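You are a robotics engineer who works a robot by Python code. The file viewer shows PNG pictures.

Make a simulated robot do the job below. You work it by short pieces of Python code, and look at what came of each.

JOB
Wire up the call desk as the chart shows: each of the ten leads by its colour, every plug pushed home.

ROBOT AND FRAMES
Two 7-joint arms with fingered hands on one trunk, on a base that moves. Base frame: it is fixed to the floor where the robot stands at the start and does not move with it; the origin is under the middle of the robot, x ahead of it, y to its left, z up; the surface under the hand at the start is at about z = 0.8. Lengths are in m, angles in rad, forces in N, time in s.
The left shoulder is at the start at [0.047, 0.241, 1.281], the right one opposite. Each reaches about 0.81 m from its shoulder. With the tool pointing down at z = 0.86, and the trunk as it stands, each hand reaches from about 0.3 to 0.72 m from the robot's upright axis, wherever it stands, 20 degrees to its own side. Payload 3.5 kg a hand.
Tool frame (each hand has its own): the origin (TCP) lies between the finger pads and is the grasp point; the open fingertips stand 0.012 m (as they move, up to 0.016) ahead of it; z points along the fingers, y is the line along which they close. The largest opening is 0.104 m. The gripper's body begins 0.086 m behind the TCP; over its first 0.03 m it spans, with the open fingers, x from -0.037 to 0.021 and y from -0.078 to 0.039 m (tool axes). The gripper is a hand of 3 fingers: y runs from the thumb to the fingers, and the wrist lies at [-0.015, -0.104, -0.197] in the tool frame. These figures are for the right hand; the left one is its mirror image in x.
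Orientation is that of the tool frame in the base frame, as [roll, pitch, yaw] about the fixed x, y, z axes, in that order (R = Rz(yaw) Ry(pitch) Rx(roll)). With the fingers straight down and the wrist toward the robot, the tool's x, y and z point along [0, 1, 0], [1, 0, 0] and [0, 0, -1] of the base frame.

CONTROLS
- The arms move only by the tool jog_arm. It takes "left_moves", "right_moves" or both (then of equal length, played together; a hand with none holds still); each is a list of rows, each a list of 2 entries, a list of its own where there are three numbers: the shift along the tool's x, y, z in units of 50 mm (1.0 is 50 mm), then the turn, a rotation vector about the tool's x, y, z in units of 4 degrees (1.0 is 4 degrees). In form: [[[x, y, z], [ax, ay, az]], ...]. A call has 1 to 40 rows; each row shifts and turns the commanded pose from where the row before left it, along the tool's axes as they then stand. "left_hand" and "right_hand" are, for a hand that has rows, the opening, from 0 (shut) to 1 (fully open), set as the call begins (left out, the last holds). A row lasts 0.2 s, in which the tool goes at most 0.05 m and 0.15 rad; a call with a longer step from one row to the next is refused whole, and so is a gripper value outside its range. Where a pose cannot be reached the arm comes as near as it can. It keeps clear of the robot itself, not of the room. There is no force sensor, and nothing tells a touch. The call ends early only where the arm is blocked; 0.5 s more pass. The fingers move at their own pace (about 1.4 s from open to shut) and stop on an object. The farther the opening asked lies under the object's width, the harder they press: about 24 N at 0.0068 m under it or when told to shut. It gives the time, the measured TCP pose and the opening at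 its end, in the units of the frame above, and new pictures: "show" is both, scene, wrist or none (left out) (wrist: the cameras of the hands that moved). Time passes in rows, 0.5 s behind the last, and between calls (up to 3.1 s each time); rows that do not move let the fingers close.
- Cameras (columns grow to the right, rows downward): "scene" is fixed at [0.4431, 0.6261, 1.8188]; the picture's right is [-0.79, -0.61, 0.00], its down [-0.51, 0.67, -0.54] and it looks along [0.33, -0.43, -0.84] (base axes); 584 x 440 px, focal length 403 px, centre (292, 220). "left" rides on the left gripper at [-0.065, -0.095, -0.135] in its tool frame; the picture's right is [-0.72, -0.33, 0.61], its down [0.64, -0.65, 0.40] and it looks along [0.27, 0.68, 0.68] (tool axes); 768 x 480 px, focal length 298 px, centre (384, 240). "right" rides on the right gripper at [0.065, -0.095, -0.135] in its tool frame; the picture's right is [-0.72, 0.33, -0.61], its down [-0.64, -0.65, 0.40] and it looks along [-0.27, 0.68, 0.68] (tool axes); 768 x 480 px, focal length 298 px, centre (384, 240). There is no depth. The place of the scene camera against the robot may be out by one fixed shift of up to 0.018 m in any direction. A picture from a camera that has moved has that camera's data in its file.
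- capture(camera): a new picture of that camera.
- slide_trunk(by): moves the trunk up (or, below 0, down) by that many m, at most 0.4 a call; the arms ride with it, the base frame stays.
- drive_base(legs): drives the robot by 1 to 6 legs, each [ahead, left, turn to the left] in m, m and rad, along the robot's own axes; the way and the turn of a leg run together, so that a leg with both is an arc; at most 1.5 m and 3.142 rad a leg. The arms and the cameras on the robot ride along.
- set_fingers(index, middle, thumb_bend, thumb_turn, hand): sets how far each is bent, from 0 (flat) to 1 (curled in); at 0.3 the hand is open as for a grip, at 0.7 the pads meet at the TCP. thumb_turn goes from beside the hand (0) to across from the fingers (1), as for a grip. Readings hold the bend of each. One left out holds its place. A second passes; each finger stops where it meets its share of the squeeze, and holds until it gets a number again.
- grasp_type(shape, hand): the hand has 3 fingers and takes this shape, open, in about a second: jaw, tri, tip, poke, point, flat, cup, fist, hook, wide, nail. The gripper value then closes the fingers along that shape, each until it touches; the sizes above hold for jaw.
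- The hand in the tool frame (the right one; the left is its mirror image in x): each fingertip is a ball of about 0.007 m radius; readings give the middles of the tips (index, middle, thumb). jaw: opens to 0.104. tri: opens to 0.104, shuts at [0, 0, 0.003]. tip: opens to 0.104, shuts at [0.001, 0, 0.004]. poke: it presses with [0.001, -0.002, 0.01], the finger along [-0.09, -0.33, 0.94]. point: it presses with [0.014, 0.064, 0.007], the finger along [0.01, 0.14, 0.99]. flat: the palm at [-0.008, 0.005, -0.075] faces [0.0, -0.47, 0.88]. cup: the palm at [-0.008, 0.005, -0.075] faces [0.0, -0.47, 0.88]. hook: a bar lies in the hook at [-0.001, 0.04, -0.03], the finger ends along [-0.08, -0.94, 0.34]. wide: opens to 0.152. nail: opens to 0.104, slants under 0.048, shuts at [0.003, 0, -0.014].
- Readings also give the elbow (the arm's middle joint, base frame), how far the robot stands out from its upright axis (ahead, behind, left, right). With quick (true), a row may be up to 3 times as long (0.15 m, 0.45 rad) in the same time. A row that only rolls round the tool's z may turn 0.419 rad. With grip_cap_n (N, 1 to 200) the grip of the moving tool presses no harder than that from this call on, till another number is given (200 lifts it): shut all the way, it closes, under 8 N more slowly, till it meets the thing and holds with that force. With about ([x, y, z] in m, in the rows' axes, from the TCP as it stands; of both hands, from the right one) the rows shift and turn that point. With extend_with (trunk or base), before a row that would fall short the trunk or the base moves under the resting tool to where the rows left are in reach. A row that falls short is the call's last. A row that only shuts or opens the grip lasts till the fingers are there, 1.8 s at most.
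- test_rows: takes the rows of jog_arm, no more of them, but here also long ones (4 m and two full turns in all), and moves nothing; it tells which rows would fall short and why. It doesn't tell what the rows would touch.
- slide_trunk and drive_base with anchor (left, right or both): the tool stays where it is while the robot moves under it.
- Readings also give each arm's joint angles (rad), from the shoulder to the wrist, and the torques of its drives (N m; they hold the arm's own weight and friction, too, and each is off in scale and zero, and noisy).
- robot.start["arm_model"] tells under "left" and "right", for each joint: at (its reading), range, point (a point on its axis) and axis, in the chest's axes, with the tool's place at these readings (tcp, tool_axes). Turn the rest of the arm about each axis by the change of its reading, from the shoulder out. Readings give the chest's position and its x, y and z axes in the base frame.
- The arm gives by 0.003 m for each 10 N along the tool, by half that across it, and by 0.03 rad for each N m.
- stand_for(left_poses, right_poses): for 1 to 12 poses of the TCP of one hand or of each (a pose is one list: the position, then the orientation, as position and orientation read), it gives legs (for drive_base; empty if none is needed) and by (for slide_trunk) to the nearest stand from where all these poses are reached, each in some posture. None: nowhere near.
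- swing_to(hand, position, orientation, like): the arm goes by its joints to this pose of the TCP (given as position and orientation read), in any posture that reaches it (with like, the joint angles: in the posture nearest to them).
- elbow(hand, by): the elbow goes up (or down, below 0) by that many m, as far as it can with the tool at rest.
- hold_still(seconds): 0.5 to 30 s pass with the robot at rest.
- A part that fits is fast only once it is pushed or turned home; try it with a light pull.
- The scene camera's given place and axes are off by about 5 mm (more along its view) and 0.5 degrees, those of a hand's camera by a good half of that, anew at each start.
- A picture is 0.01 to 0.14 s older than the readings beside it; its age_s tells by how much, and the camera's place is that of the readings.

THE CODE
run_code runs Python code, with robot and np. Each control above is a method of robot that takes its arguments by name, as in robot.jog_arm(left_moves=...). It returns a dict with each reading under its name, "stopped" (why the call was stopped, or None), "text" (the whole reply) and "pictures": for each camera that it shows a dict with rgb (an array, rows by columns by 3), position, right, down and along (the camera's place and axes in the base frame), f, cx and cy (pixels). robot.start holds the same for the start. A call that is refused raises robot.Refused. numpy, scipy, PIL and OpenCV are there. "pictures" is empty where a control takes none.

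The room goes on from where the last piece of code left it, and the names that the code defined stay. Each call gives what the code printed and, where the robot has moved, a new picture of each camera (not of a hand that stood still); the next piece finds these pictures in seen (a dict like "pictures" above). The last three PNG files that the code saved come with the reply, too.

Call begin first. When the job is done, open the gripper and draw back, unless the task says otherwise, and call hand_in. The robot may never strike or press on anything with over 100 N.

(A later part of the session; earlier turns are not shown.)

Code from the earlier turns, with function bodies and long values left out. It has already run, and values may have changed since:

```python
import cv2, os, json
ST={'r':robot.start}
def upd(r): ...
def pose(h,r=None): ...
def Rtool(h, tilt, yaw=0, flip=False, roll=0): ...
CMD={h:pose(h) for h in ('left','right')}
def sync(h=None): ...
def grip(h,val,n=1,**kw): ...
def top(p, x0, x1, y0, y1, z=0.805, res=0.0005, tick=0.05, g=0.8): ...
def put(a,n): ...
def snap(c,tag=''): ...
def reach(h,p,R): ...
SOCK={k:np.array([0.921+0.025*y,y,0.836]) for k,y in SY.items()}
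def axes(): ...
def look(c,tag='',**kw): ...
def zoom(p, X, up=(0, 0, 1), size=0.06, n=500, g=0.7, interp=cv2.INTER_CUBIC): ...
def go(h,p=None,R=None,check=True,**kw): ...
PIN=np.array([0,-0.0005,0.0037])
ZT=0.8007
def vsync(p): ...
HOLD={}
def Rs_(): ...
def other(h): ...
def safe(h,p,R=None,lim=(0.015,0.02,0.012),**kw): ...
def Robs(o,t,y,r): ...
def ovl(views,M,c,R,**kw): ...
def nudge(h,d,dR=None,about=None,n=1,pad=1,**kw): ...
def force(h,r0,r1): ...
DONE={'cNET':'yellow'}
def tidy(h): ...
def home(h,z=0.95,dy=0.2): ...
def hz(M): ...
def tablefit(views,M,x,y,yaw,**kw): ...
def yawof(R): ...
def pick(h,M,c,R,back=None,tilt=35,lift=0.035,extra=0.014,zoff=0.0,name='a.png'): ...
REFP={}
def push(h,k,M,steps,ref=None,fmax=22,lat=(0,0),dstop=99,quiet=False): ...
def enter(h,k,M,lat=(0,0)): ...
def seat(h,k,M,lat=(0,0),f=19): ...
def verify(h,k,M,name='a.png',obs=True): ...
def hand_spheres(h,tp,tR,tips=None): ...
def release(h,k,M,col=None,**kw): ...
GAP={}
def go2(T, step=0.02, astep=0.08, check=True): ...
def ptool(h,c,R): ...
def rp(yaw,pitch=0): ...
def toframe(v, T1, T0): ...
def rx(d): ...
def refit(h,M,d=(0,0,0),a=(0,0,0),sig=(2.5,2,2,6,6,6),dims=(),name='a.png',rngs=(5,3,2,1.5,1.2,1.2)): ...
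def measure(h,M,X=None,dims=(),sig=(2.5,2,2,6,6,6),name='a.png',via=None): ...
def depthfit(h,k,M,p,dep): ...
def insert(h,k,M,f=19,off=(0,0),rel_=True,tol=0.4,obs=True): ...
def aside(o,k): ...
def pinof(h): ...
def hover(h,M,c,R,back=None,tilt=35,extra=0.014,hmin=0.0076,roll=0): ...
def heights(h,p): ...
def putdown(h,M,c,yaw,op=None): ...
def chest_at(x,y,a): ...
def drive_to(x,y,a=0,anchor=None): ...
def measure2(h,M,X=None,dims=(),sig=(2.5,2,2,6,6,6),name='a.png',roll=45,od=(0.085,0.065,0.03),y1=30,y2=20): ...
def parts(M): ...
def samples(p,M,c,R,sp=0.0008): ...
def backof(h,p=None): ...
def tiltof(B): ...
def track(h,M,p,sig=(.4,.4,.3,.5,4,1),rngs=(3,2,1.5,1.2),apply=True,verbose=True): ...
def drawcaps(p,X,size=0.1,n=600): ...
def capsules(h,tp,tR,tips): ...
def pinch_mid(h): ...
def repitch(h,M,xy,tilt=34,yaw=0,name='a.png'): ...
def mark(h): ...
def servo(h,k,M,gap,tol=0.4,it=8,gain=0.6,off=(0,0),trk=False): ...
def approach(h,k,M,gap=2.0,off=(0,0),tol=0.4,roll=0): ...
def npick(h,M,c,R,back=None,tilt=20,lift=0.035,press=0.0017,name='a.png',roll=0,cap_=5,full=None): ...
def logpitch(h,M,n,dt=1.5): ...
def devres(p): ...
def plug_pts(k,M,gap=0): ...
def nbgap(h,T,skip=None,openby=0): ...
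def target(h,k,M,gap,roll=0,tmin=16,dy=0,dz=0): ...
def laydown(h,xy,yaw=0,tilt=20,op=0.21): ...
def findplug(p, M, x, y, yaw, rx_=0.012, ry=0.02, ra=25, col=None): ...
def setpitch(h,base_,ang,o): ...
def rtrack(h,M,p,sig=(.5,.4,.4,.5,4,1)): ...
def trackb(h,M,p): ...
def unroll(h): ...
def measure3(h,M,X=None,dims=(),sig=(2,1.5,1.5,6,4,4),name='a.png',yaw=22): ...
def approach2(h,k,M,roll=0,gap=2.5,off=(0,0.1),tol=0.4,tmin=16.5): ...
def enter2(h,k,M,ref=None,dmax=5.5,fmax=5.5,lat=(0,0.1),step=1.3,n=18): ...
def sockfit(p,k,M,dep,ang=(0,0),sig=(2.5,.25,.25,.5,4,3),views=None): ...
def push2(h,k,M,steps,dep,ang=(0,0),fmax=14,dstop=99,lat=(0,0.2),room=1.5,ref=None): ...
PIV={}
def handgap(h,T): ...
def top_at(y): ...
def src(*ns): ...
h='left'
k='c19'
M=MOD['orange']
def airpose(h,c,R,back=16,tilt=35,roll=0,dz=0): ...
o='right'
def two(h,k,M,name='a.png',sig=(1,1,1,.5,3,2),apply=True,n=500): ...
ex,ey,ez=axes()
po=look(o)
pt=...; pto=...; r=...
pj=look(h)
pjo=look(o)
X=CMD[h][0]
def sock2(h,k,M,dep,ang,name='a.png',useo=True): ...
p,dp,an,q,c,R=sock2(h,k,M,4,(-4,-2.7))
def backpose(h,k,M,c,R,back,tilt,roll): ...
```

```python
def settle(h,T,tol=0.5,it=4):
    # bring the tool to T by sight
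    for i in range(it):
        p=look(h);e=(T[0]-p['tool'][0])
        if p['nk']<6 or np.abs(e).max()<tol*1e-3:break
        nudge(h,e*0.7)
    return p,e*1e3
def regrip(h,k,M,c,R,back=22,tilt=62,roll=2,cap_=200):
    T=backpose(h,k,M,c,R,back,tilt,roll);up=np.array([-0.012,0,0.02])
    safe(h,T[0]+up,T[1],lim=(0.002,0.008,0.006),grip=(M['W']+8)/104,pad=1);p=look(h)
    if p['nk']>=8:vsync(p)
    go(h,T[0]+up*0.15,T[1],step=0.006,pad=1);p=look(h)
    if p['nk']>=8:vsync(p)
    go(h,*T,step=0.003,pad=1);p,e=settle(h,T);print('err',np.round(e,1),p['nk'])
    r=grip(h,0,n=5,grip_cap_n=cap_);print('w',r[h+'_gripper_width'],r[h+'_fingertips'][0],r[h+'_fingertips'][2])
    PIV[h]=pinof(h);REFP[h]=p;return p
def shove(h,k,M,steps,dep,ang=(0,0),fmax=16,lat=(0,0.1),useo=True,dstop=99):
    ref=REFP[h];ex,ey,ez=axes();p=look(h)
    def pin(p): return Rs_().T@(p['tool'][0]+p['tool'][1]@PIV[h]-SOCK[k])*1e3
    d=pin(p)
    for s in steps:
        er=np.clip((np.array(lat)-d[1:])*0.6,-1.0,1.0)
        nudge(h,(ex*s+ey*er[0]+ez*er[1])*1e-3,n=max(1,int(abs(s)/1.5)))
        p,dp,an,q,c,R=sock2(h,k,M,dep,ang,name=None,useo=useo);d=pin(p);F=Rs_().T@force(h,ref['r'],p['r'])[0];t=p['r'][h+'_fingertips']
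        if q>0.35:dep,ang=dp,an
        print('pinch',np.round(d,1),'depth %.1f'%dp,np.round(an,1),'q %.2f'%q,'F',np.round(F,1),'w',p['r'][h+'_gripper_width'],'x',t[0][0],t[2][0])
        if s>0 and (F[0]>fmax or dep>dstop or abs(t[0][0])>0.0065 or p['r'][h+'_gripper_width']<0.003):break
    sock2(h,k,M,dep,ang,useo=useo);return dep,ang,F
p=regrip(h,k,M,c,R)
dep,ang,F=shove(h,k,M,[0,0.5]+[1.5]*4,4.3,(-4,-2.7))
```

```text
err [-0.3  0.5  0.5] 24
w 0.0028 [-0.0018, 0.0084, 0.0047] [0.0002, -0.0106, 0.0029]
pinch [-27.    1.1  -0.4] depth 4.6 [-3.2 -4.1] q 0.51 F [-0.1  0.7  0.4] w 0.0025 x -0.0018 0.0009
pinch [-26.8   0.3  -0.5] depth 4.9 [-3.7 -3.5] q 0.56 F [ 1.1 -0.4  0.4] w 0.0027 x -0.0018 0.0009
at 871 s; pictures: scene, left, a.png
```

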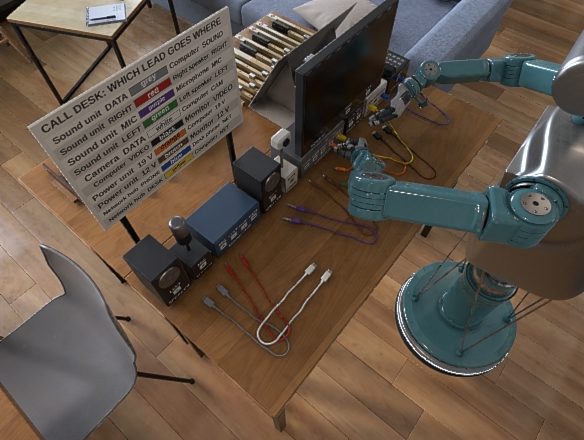

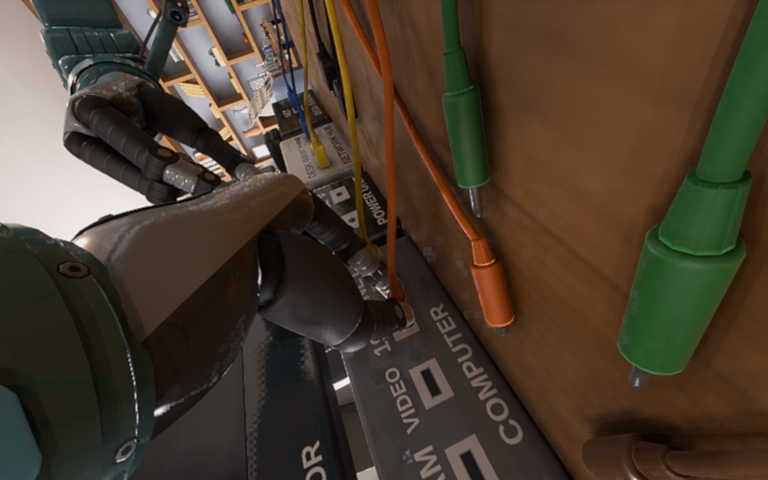

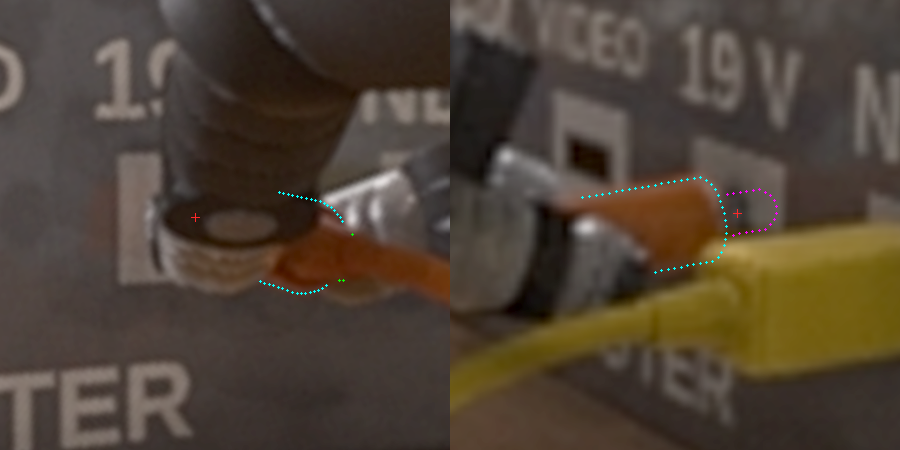

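```python
def shove(h,k,M,steps,dep,ang=(0,0),fmax=16,lat=(0,0.1),useo=True,dstop=99):
    ref=REFP[h];ex,ey,ez=axes();p=look(h)
    def pin(p): return Rs_().T@(p['tool'][0]+p['tool'][1]@PIV[h]-SOCK[k])*1e3
    d=pin(p)
    for s in steps:
        er=np.clip((np.array(lat)-d[1:])*0.6,-1.0,1.0)
        nudge(h,(ex*s+ey*er[0]+ez*er[1])*1e-3,n=max(1,int(abs(s)/1.5)))
        p,dp,an,q,c,R=sock2(h,k,M,dep,ang,name=None,useo=useo);d=pin(p);F=Rs_().T@force(h,ref['r'],p['r'])[0];t=p['r'][h+'_fingertips']
        if q>0.35:dep,ang=dp,an
        print('pinch',np.round(d,1),'depth %.1f'%dp,np.round(an,1),'q %.2f'%q,'F',np.round(F,1),'w',p['r'][h+'_gripper_width'],'x',t[0][0],t[2][0],'span %.1f'%((t[0][1]-t[2][1])*1e3))
        if s>0 and (F[0]>fmax or dep>dstop or abs(t[0][0])>0.0065 or t[0][1]-t[2][1]<0.0145):break
    sock2(h,k,M,dep,ang,useo=useo);return dep,ang,F
dep,ang,F=shove(h,k,M,[1.5]*7,dep,ang,fmax=17)
```

```text
pinch [-26.5  -0.4  -0.5] depth 4.7 [-5.1 -1.4] q 0.55 F [ 3.  -0.2  0.5] w 0.0027 x -0.0006 -0.0004 span 19.0
pinch [-26.5  -0.6  -0.1] depth 3.9 [-4.  -1.7] q 0.56 F [2.8 1.  1.9] w 0.0027 x -0.0006 0.0001 span 19.7
pinch [-26.   -1.   -0.6] depth 3.9 [-5.2 -1.1] q 0.54 F [4.7 1.6 1.8] w 0.0028 x -0.0006 -0.0007 span 19.0
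pinch [-25.8  -1.1  -0.6] depth 3.8 [-5.4 -0.8] q 0.53 F [5.9 1.9 2.3] w 0.0028 x -0.0006 -0.0007 span 19.0
pinch [-25.5  -1.   -0.6] depth 4.0 [-5.8 -1.1] q 0.49 F [6.2 3.2 3. ] w 0.0031 x -0.0006 -0.0007 span 19.0
pinch [-24.8  -0.6   0.1] depth 5.7 [-4.7 -0.4] q 0.53 F [8.5 3.6 2.9] w 0.0036 x -0.0006 -0.0007 span 19.3
pinch [-24.2  -0.6  -0.1] depth 6.2 [-5.5 -0.1] q 0.55 F [9.3 4.3 3.4] w 0.0036 x -0.0006 -0.0007 span 19.3
at 875 s; pictures: scene, a.png
```

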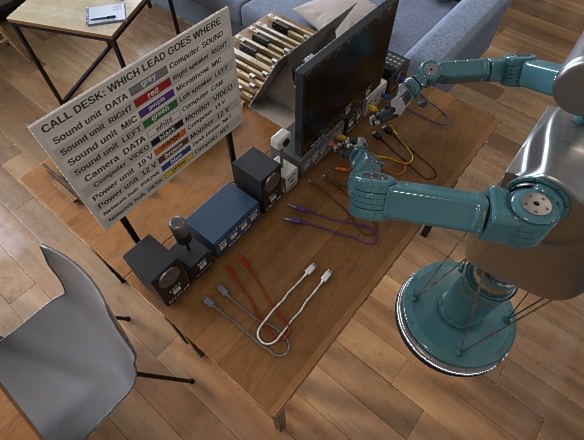

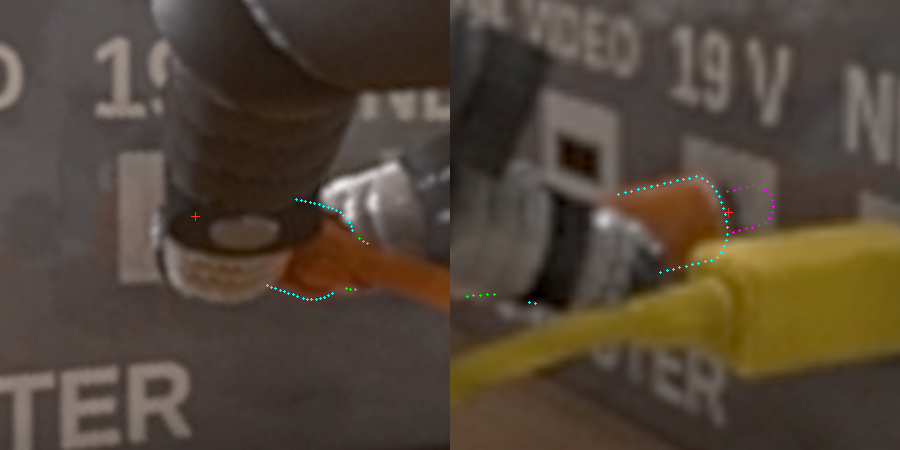

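```python
dep,ang,F=shove(h,k,M,[1.5]*8,dep,ang,fmax=17,lat=(0,1.0))
```

```text
pinch [-20.8  -0.    0.8] depth 9.0 [-2.8 -3.2] q 0.54 F [9.7 2.2 1.1] w 0.0033 x -0.0006 -0.0007 span 19.3
pinch [-20.6  -0.1   0.7] depth 8.8 [-2.8 -3.7] q 0.53 F [8.4 4.1 2.6] w 0.0036 x -0.0006 0.0 span 19.0
pinch [-20.2   0.1   0.9] depth 9.0 [-0.9 -3.5] q 0.55 F [10.6  4.1  3.9] w 0.003 x -0.002 0.0 span 19.0
pinch [-19.9  -0.2   0.9] depth 9.1 [-0.8 -2.7] q 0.55 F [14.2  2.1  2. ] w 0.003 x -0.002 0.0 span 19.0
pinch [-19.4  -0.2   0.7] depth 9.2 [-1.  -2.2] q 0.56 F [14.5  4.   2.7] w 0.003 x -0.002 0.0 span 19.0
OFF left [-0.0116 -0.0018 -0.0029] [-0.0705  0.6367 -0.7031]
clock: 878.6
left_position: [0.8919, -0.1994, 0.8424]
left_orientation: [-3.072, -1.07, -0.093]
left_gripper_width: 0.0034
left_shape: tip
left_bend: [0.67, 1.0, 0.67, 1.0]
left_fingertips: [[-0.002, 0.0079, 0.0055], [0.0089, -0.0023, -0.0584], [0.0, -0.0111, 0.0014]]
left_joint angles: [1.707, 0.478, -2.196, 1.628, -0.471, -0.454, 0.911]
left_joint torques: [15.37, 4.09, 7.97, -6.49, -0.43, -4.51
pinch [-18.9  -0.2   1.2] depth 9.2 [-0.3 -2.3] q 0.55 F [15.5  4.9  3.3] w 0.0034 x -0.002 0.0 span 19.0
pinch [-17.4  -0.3   1.1] depth 9.2 [-0.3 -1.5] q 0.55 F [18.3  2.6  1.3] w 0.0035 x -0.002 0.0 span 19.0
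at 879 s; pictures: scene, left, a.png
```

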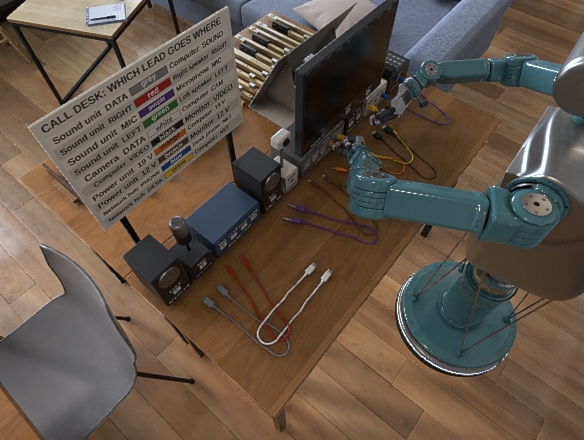

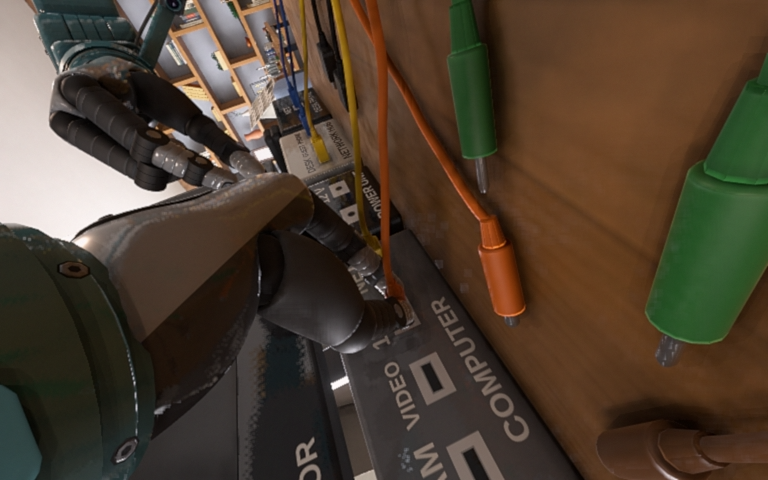

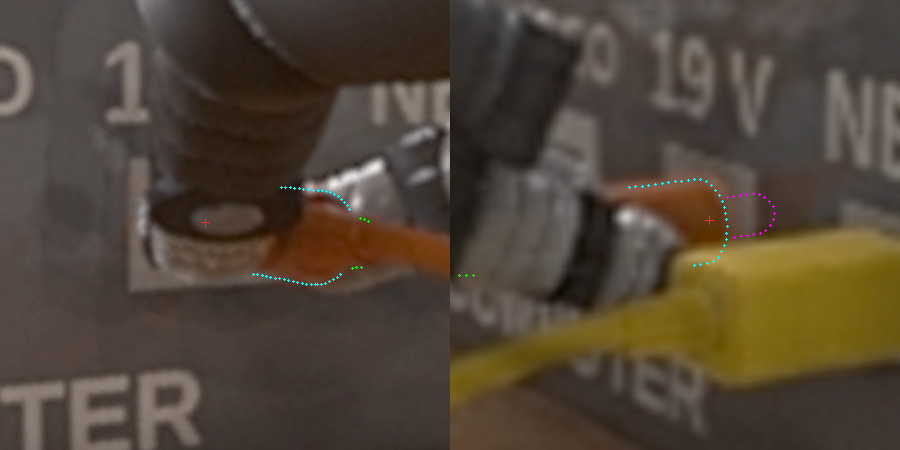

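```python
def unload(h,k,ref=None,fmin=3.0,n=8):
    ref=ref or REFP[h];ex,ey,ez=axes()
    for i in range(n):
        F=Rs_().T@force(h,ref['r'],ST['r'])[0]
        if F[0]<fmin:break
        nudge(h,-ex*min(4,max(1.5,F[0]*0.3))*1e-3,n=2);print('  unload',np.round(F,1))
def letgo(h,k,M,up=(-0.016,0,0.024),obs=False):
    unload(h,k);HOLD.pop(h,None);grip(h,(M['W']+8)/104,n=4,grip_cap_n=200);p=look(h)
    if p['nk']>=8:vsync(p)
    else:sync(h)
    go(h,CMD[h][0]+np.array(up),step=0.008,check=False,pad=1)
    g=verify(h,k,M,obs=obs);GAP[k]=g;return g
letgo(h,k,M,up=(-0.02,0.012,0.035))
print(CMD[h][0],pose(h)[0])
```

```text
unload [18.3  2.6  1.3]
  unload [12.4  4.4  1.9]
  unload [8.1 4.3 1.9]
c19 tip rel mm (in,left,up) [ 9.19 -0.07 -0.19] roll,pitch(down+),yaw [-0.   1.  -0.7]
GAP 0.31 q 0.67 48 31
[ 0.8748 -0.1841  0.8793] [ 0.8745 -0.1827  0.8786]
at 885 s; pictures: scene, left, a.png
```

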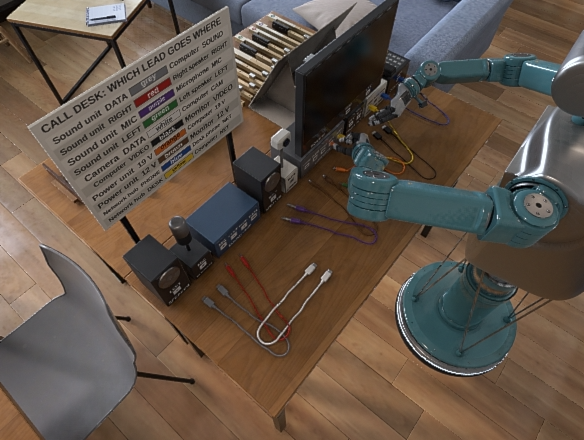

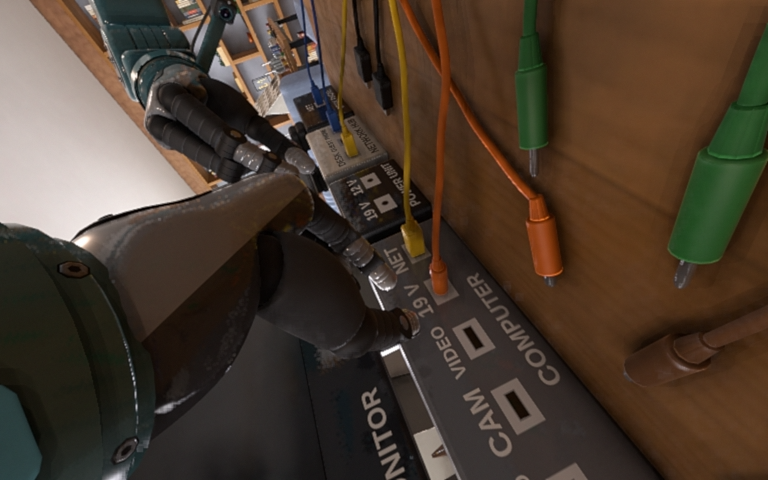

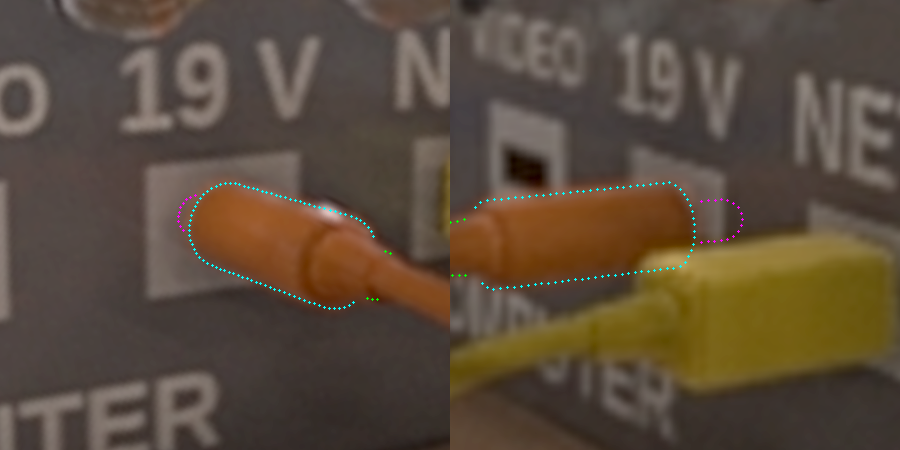

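```python
DONE['c19']='orange'
safe(o,[0.79,-0.43,0.95],Robs(o,35,0,0),lim=(0.012,0.018,0.004))
safe(h,[0.80,-0.15,0.93],Rtool(h,20),lim=(0.008,0.018,0.008));tidy(h)
pl=look(h);pr=look(o);ps=snap('scene')
put(np.hstack([top(q,0.93,0.53,0.0,-0.48,res=0.0007) for q in (pl,pr)]),'a.png')
put(top(pl,0.92,0.72,-0.08,-0.30,res=0.0003,tick=0.02),'b.png')
```

```text
elbow left [1.82, 0.771, -1.772, 1.801, -1.426, 0.698, 2.414]
at 891 s; pictures: scene, right, left, a.png, b.png
```

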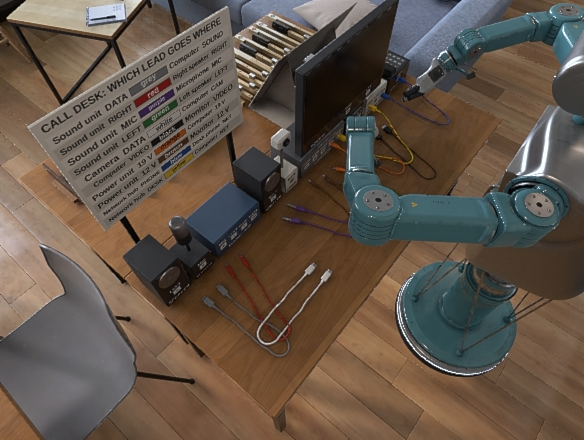

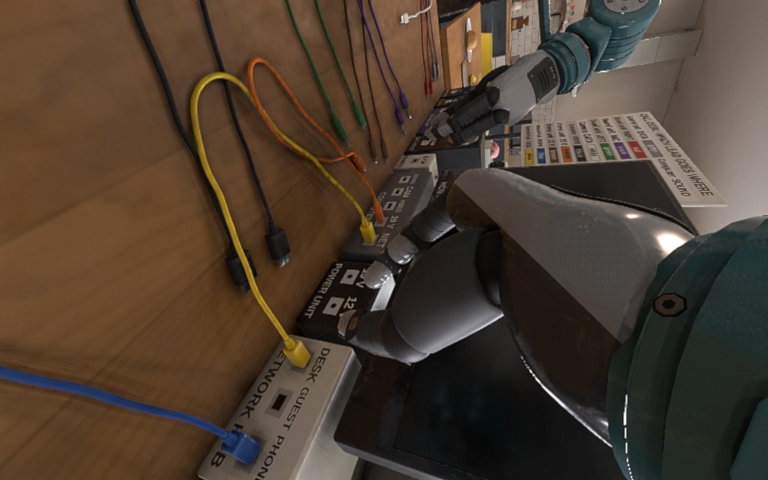

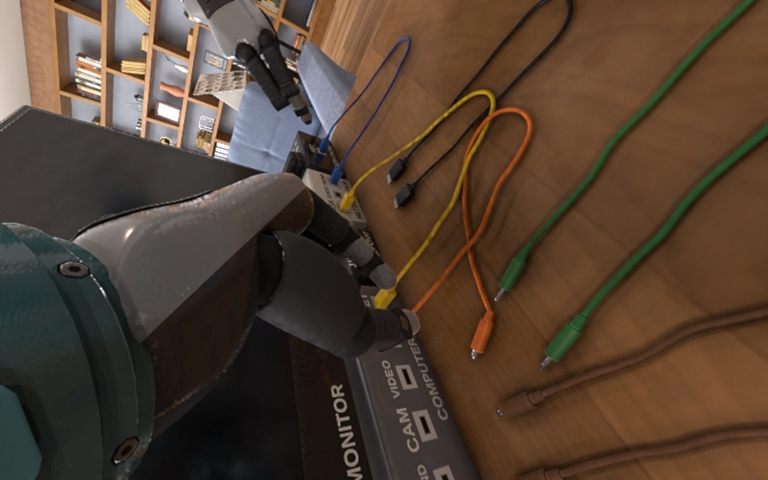

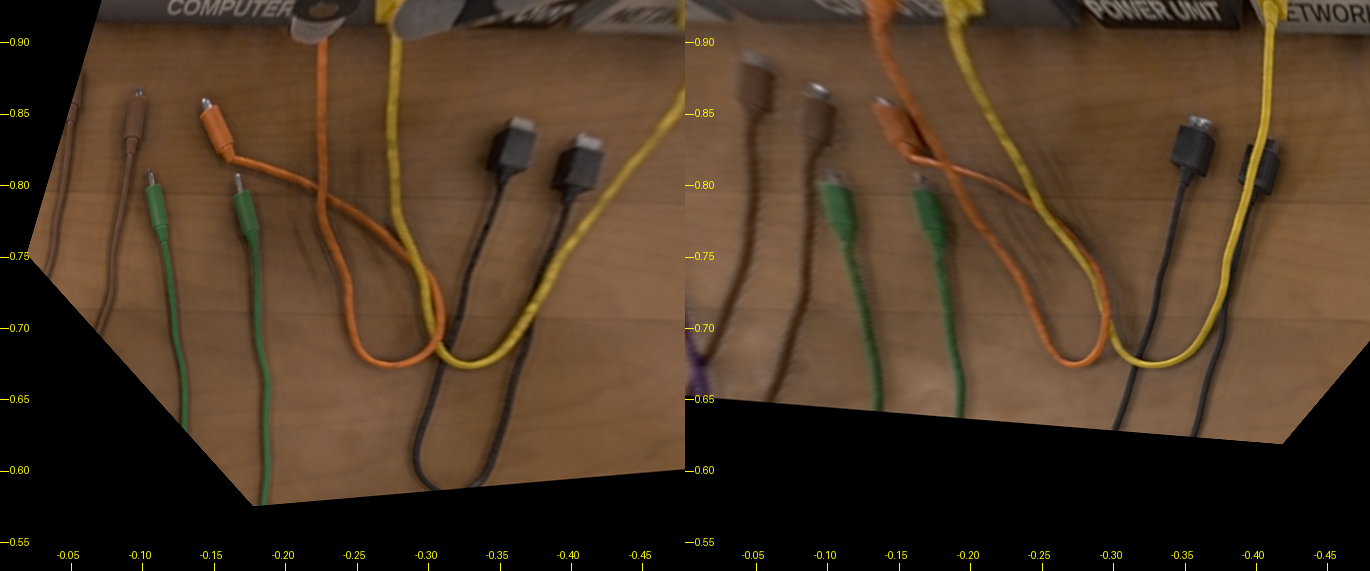

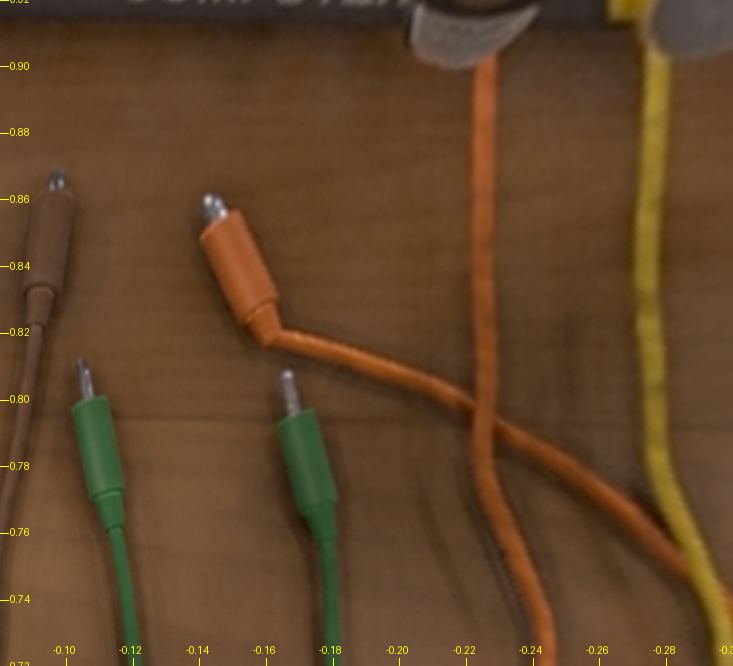

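```python
safe(h,[0.76,-0.10,0.95],Rtool(h,35),lim=(0.008,0.018,0.008))
h2='right'
Rg=Rtool(h2,10,yaw=-70);print(reach(h2,[0.675,-0.275,0.812],Rg),reach(h2,[0.76,-0.29,1.03],Rg)[0])
safe(h2,[0.70,-0.36,0.93],Rtool(h2,20,yaw=-35),lim=(0.008,0.018,0.008))
safe(h2,[0.675,-0.285,0.86],Rg,lim=(0.008,0.018,0.008),pad=1)
p=look(h2);print(p['nk'],ST['r']['right_joint angles'],p['tool'][0]-CMD[h2][0])
put(top(p,0.78,0.60,-0.18,-0.38,z=ZT+0.003,res=0.0003,tick=0.02),'a.png')
```

```text
(True, 'every row is in reach\nright fingertips at the last pose, as now bent (base frame): [[0.69, -0.27, 0.807], [0.67, -0.278, 0.859], [0.656, -0.282, 0.808]]') True
26 [1.382, 0.361, -1.59, 2.21, 0.543, -1.724, 1.349] [-0.0013  0.0003  0.0009]
at 896 s; pictures: scene, right, left, a.png
```

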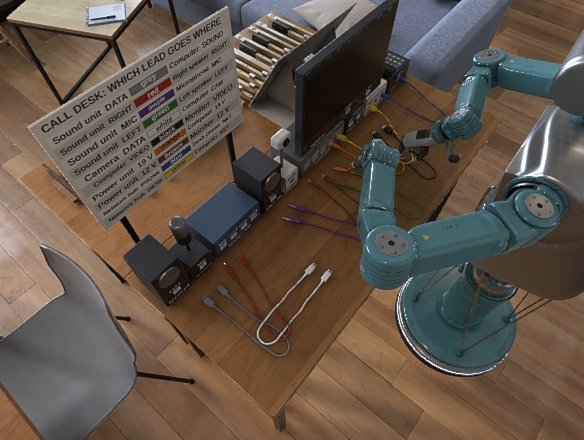

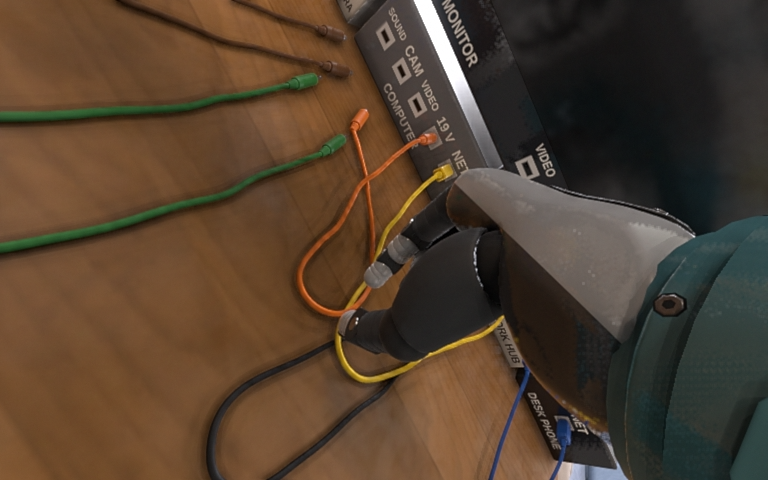

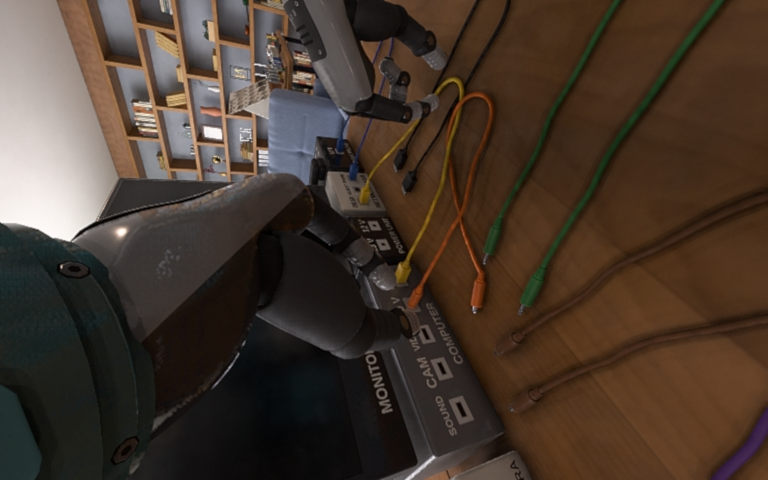

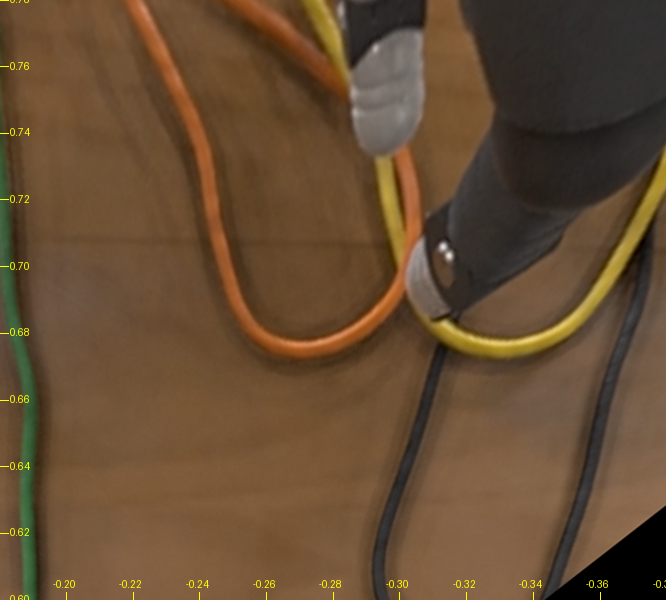

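```python
def cordpick(h,xy,yaw,tilt=10,press=0.0008,op=0.19,cap_=12,lift=0.025,z=0.0070):
    Rg=Rtool(h,tilt,yaw=yaw);P=np.array([xy[0],xy[1],ZT+z])-Rg@PIN
    safe(h,P+[0,0,0.03],Rg,grip=op,lim=(0.008,0.012,0.008),pad=1);p=look(h)
    if p['nk']>=8:vsync(p)
    go(h,P+[0,0,0.004],Rg,step=0.008,pad=1);p1=look(h)
    if p1['nk']>=8:vsync(p1)
    go(h,P-[0,0,press],Rg,step=0.002,pad=1);p2=look(h);print('h',heights(h,p2),'F',np.round(force(h,p1['r'],p2['r'])[0],1))
    r=grip(h,0,n=5,grip_cap_n=cap_);p3=look(h);print('w',r[h+'_gripper_width'],r[h+'_fingertips'][0],r[h+'_fingertips'][2])
    go(h,CMD[h][0]+[0,0,lift],step=0.006,check=False,pad=1);p4=look(h);r=ST['r'];print('w',r[h+'_gripper_width'],r[h+'_fingertips'][0],r[h+'_fingertips'][2])
    put(np.hstack([zoom(q,q['tool'][0],size=0.07,n=400)['rgb'] for q in (p2,p3,p4)]),'a.png')
cordpick('right',(0.677,-0.279),-75)
```

```text
h [8. 8.] F [ 0.8  0.4 -5.5]
w 0.0003 [0.0011, 0.0068, 0.005] [0.0002, -0.0063, 0.0041]
w 0.0003 [0.0018, 0.0057, 0.0048] [-0.0002, -0.0068, 0.0039]
at 902 s; pictures: scene, right, a.png
```

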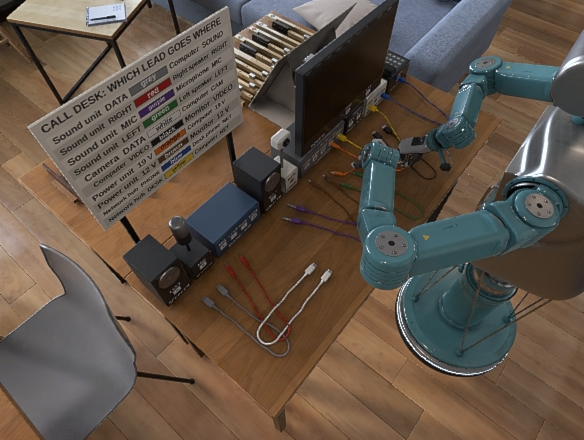

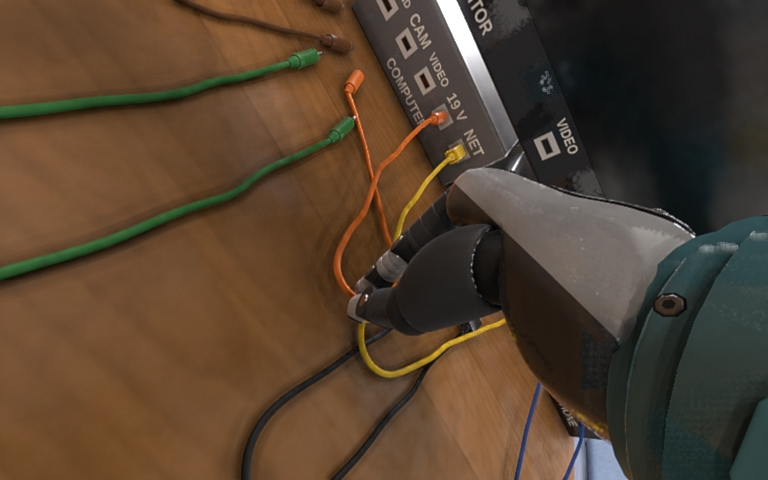

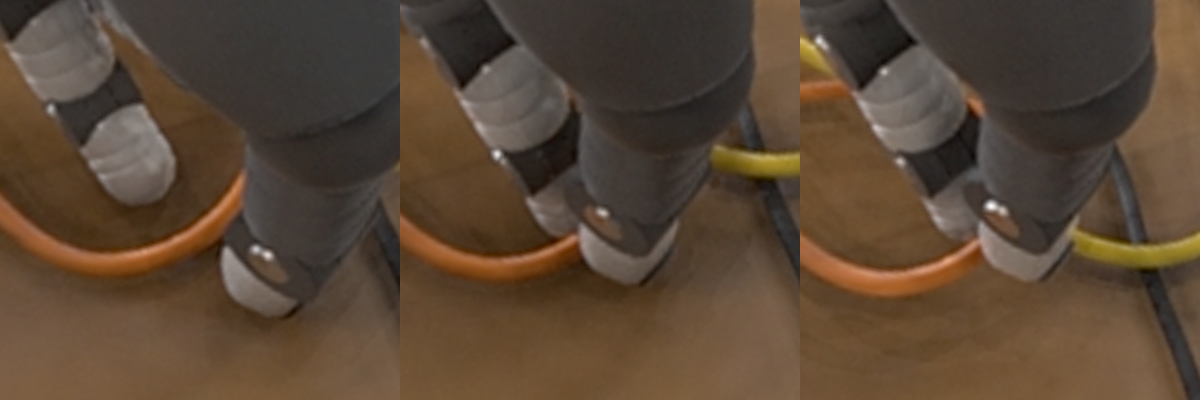

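```python
h2='right'
go(h2,[0.70,-0.295,0.88],step=0.012,pad=1);pa=look('left')
go(h2,[0.72,-0.31,0.95],step=0.012,pad=1);pb=look('left')
put(np.hstack([zoom(q,[0.76,-0.26,0.85],size=0.3,n=600)['rgb'] for q in (pa,pb)]),'a.png');print(ST['r']['right_fingertips'])
```

```text
[[0.0018, 0.0057, 0.0048], [-0.009, -0.0031, -0.0578], [0.0001, -0.0056, 0.0044]]
at 906 s; pictures: scene, right, a.png
```

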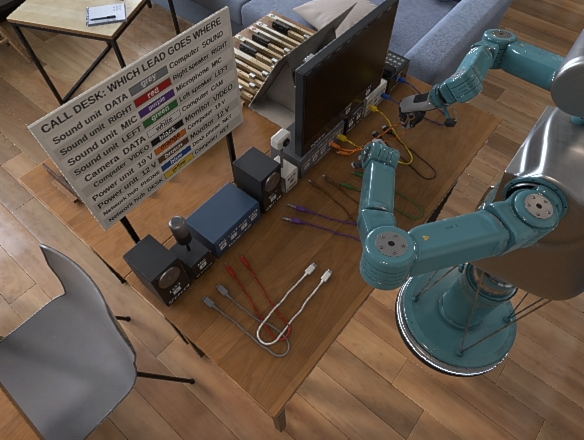

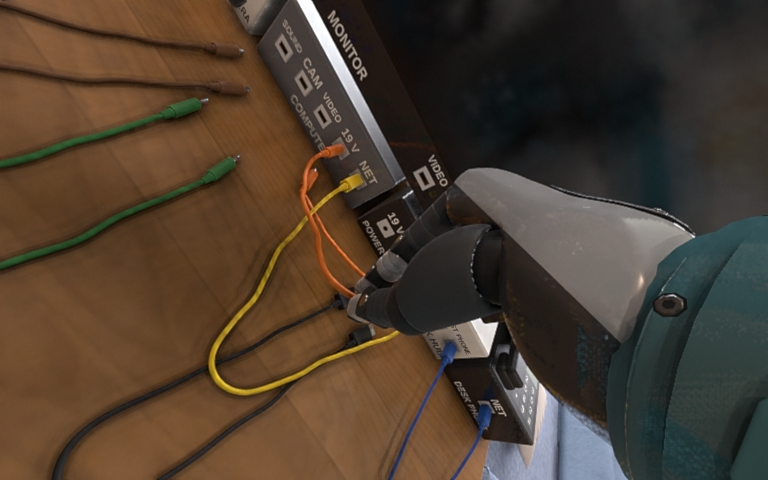

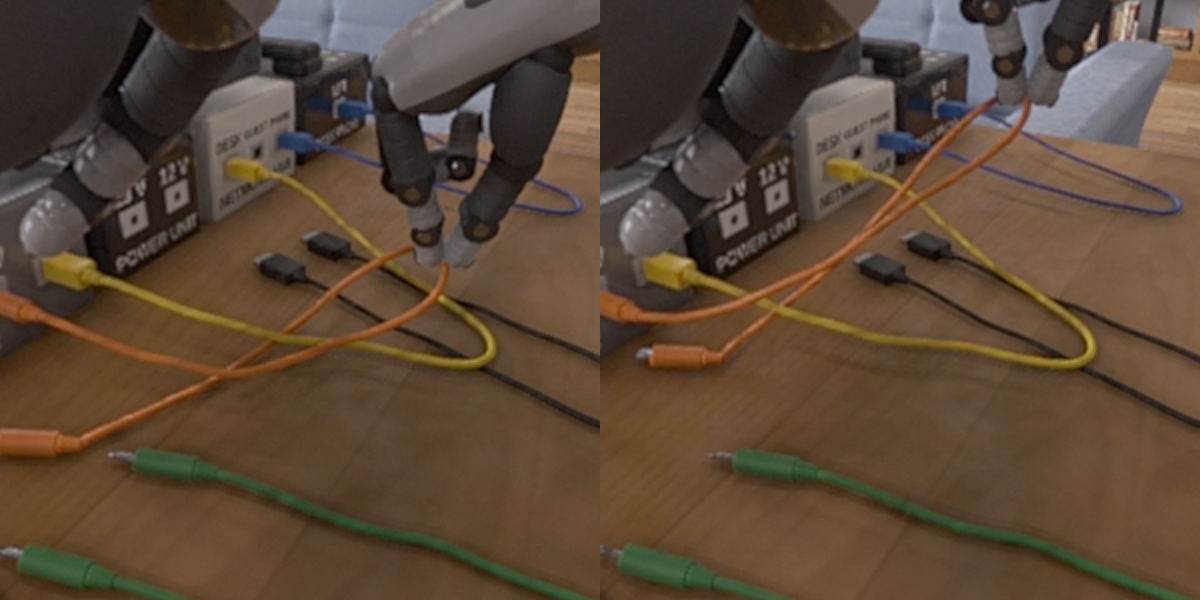

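```python
go(h2,[0.695,-0.325,0.89],step=0.012)
go(h2,[0.69,-0.325,0.828],step=0.01,pad=1)
grip(h2,0.2,n=4,grip_cap_n=200)
go(h2,[0.69,-0.325,0.87],step=0.01)
safe(h2,[0.79,-0.33,0.89],Rtool(h2,15,yaw=20),lim=(0.008,0.012,0.008),pad=1)
p=look(h2);pl=look('left')
put(np.hstack([top(q,0.92,0.64,-0.14,-0.42,z=ZT+0.004,res=0.00045,tick=0.02) for q in (p,pl)]),'a.png')
```

```text
at 917 s; pictures: scene, right, a.png
```

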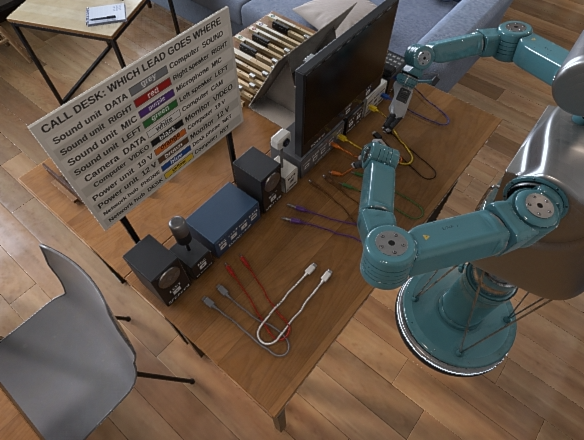

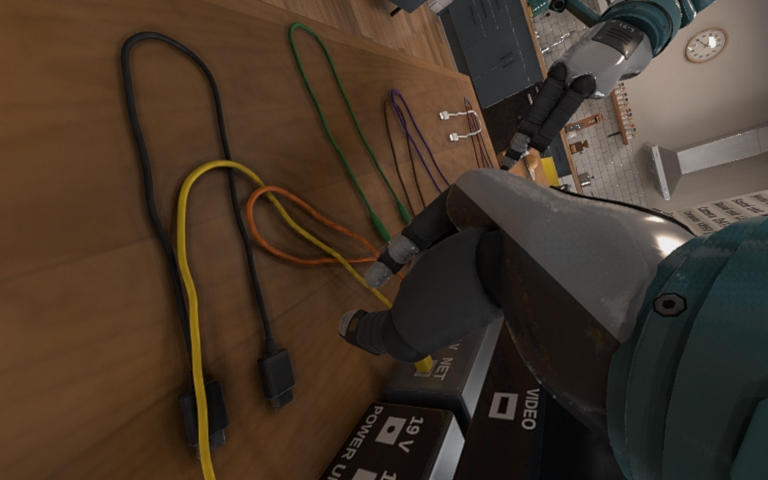

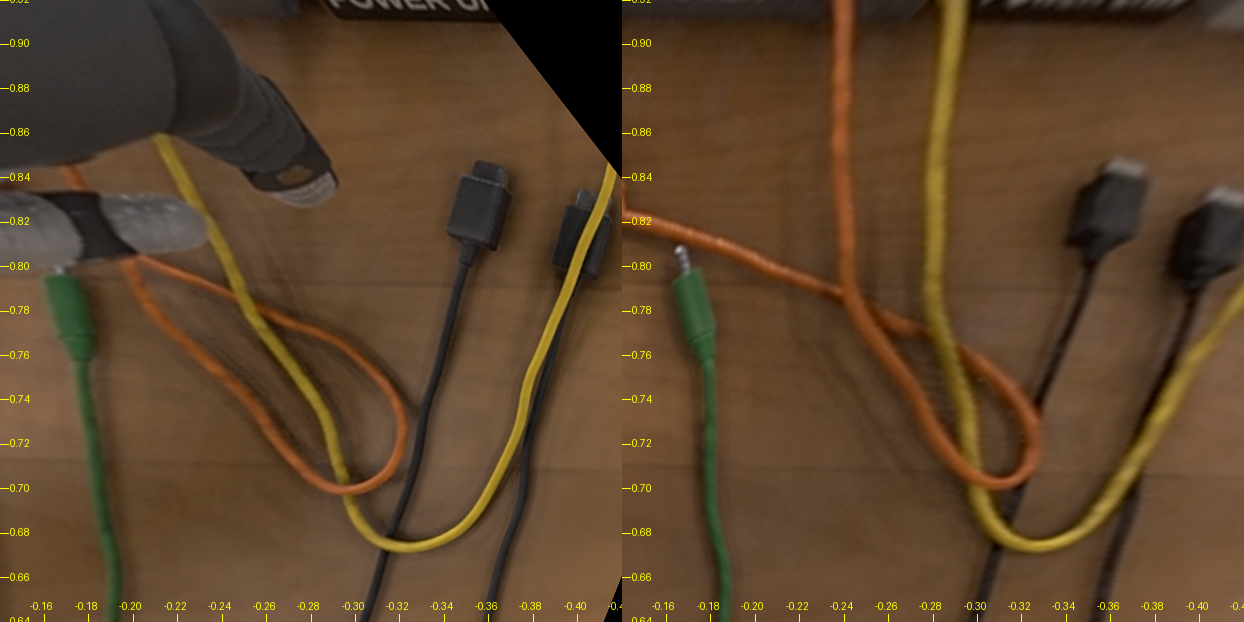

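```python
cordpick(h2,(0.750,-0.311),35,op=0.14,z=0.008,press=0.0008)
go(h2,[0.735,-0.33,0.90],step=0.012,pad=1);pa=look('left')
go(h2,[0.745,-0.345,0.98],step=0.012,pad=1);pb=look('left')
put(np.hstack([zoom(q,[0.79,-0.27,0.87],size=0.3,n=600)['rgb'] for q in (pa,pb)]),'b.png');print(ST['r']['right_fingertips'])
```

```text
h [8.2 9.3] F [-0.3  1.2 -2.8]
w 0.0 [0.002, 0.0016, 0.0033] [-0.0006, -0.0044, 0.003]
w 0.0 [0.0041, -0.0008, 0.0029] [-0.005, -0.0002, 0.0016]
[[0.0024, -0.0002, 0.0029], [-0.0083, -0.0037, -0.0459], [-0.0071, -0.0023, 0.0022]]
at 929 s; pictures: scene, right, a.png, b.png
```

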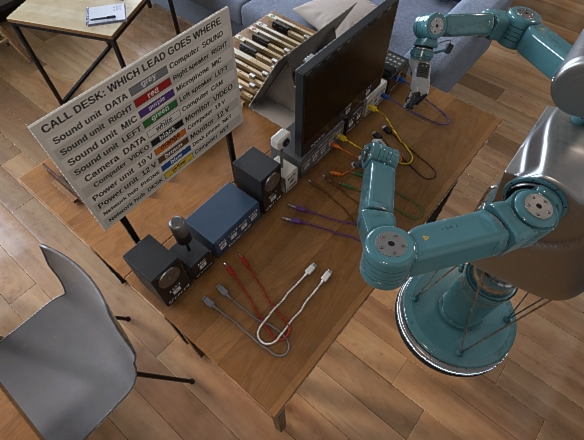

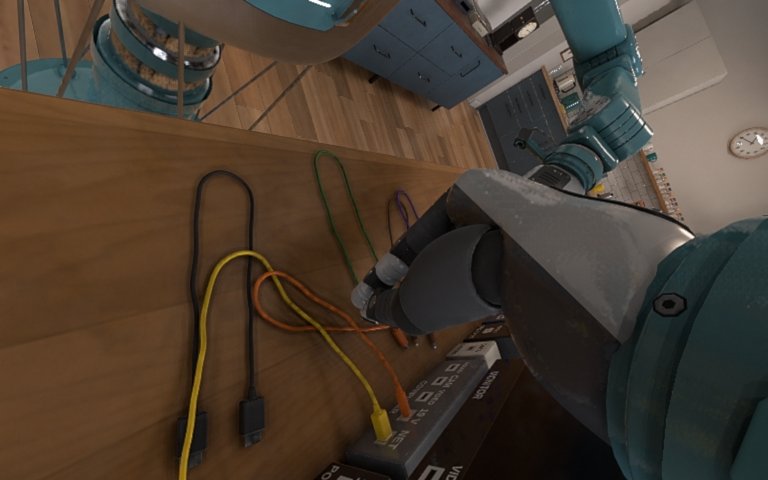

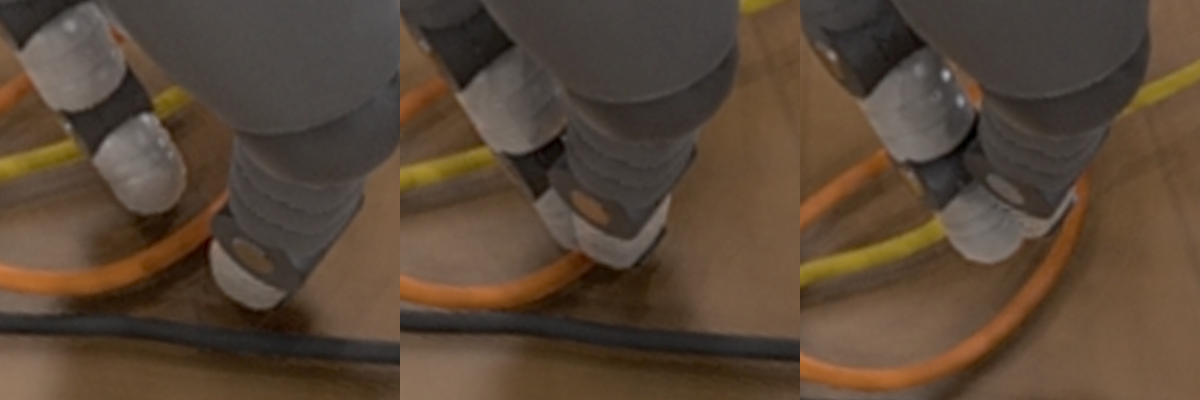

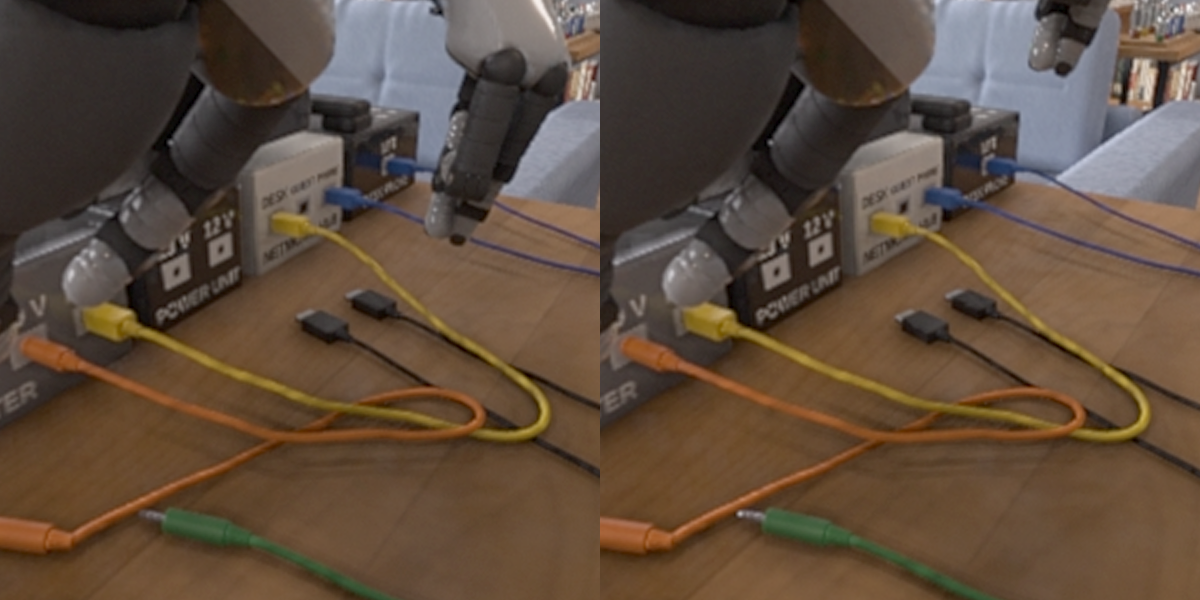

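```python
grip(h2,0.15,n=3,grip_cap_n=200)
safe(h2,[0.745,-0.33,0.865],Rtool(h2,20,yaw=-25),lim=(0.008,0.012,0.008),pad=1)
p=look(h2);pl=look('left');print(p['nk'],pl['nk'])
def cordmask(p,col):
    hsv=cv2.cvtColor(p['rgb'],cv2.COLOR_RGB2HSV).astype(float);H,S,V=hsv[...,0],hsv[...,1],hsv[...,2]
    return H,S,V
ims=[]
for z in (0.003,0.008,0.013):
    a=top(p,0.79,0.66,-0.26,-0.36,z=ZT+z,res=0.00028,tick=0.02).astype(float);b=top(pl,0.79,0.66,-0.26,-0.36,z=ZT+z,res=0.00028,tick=0.02).astype(float)
    ims.append(((a+b)/2).astype(np.uint8))
put(np.hstack(ims),'a.png')
```

```text
17 36
at 935 s; pictures: scene, right, a.png
```

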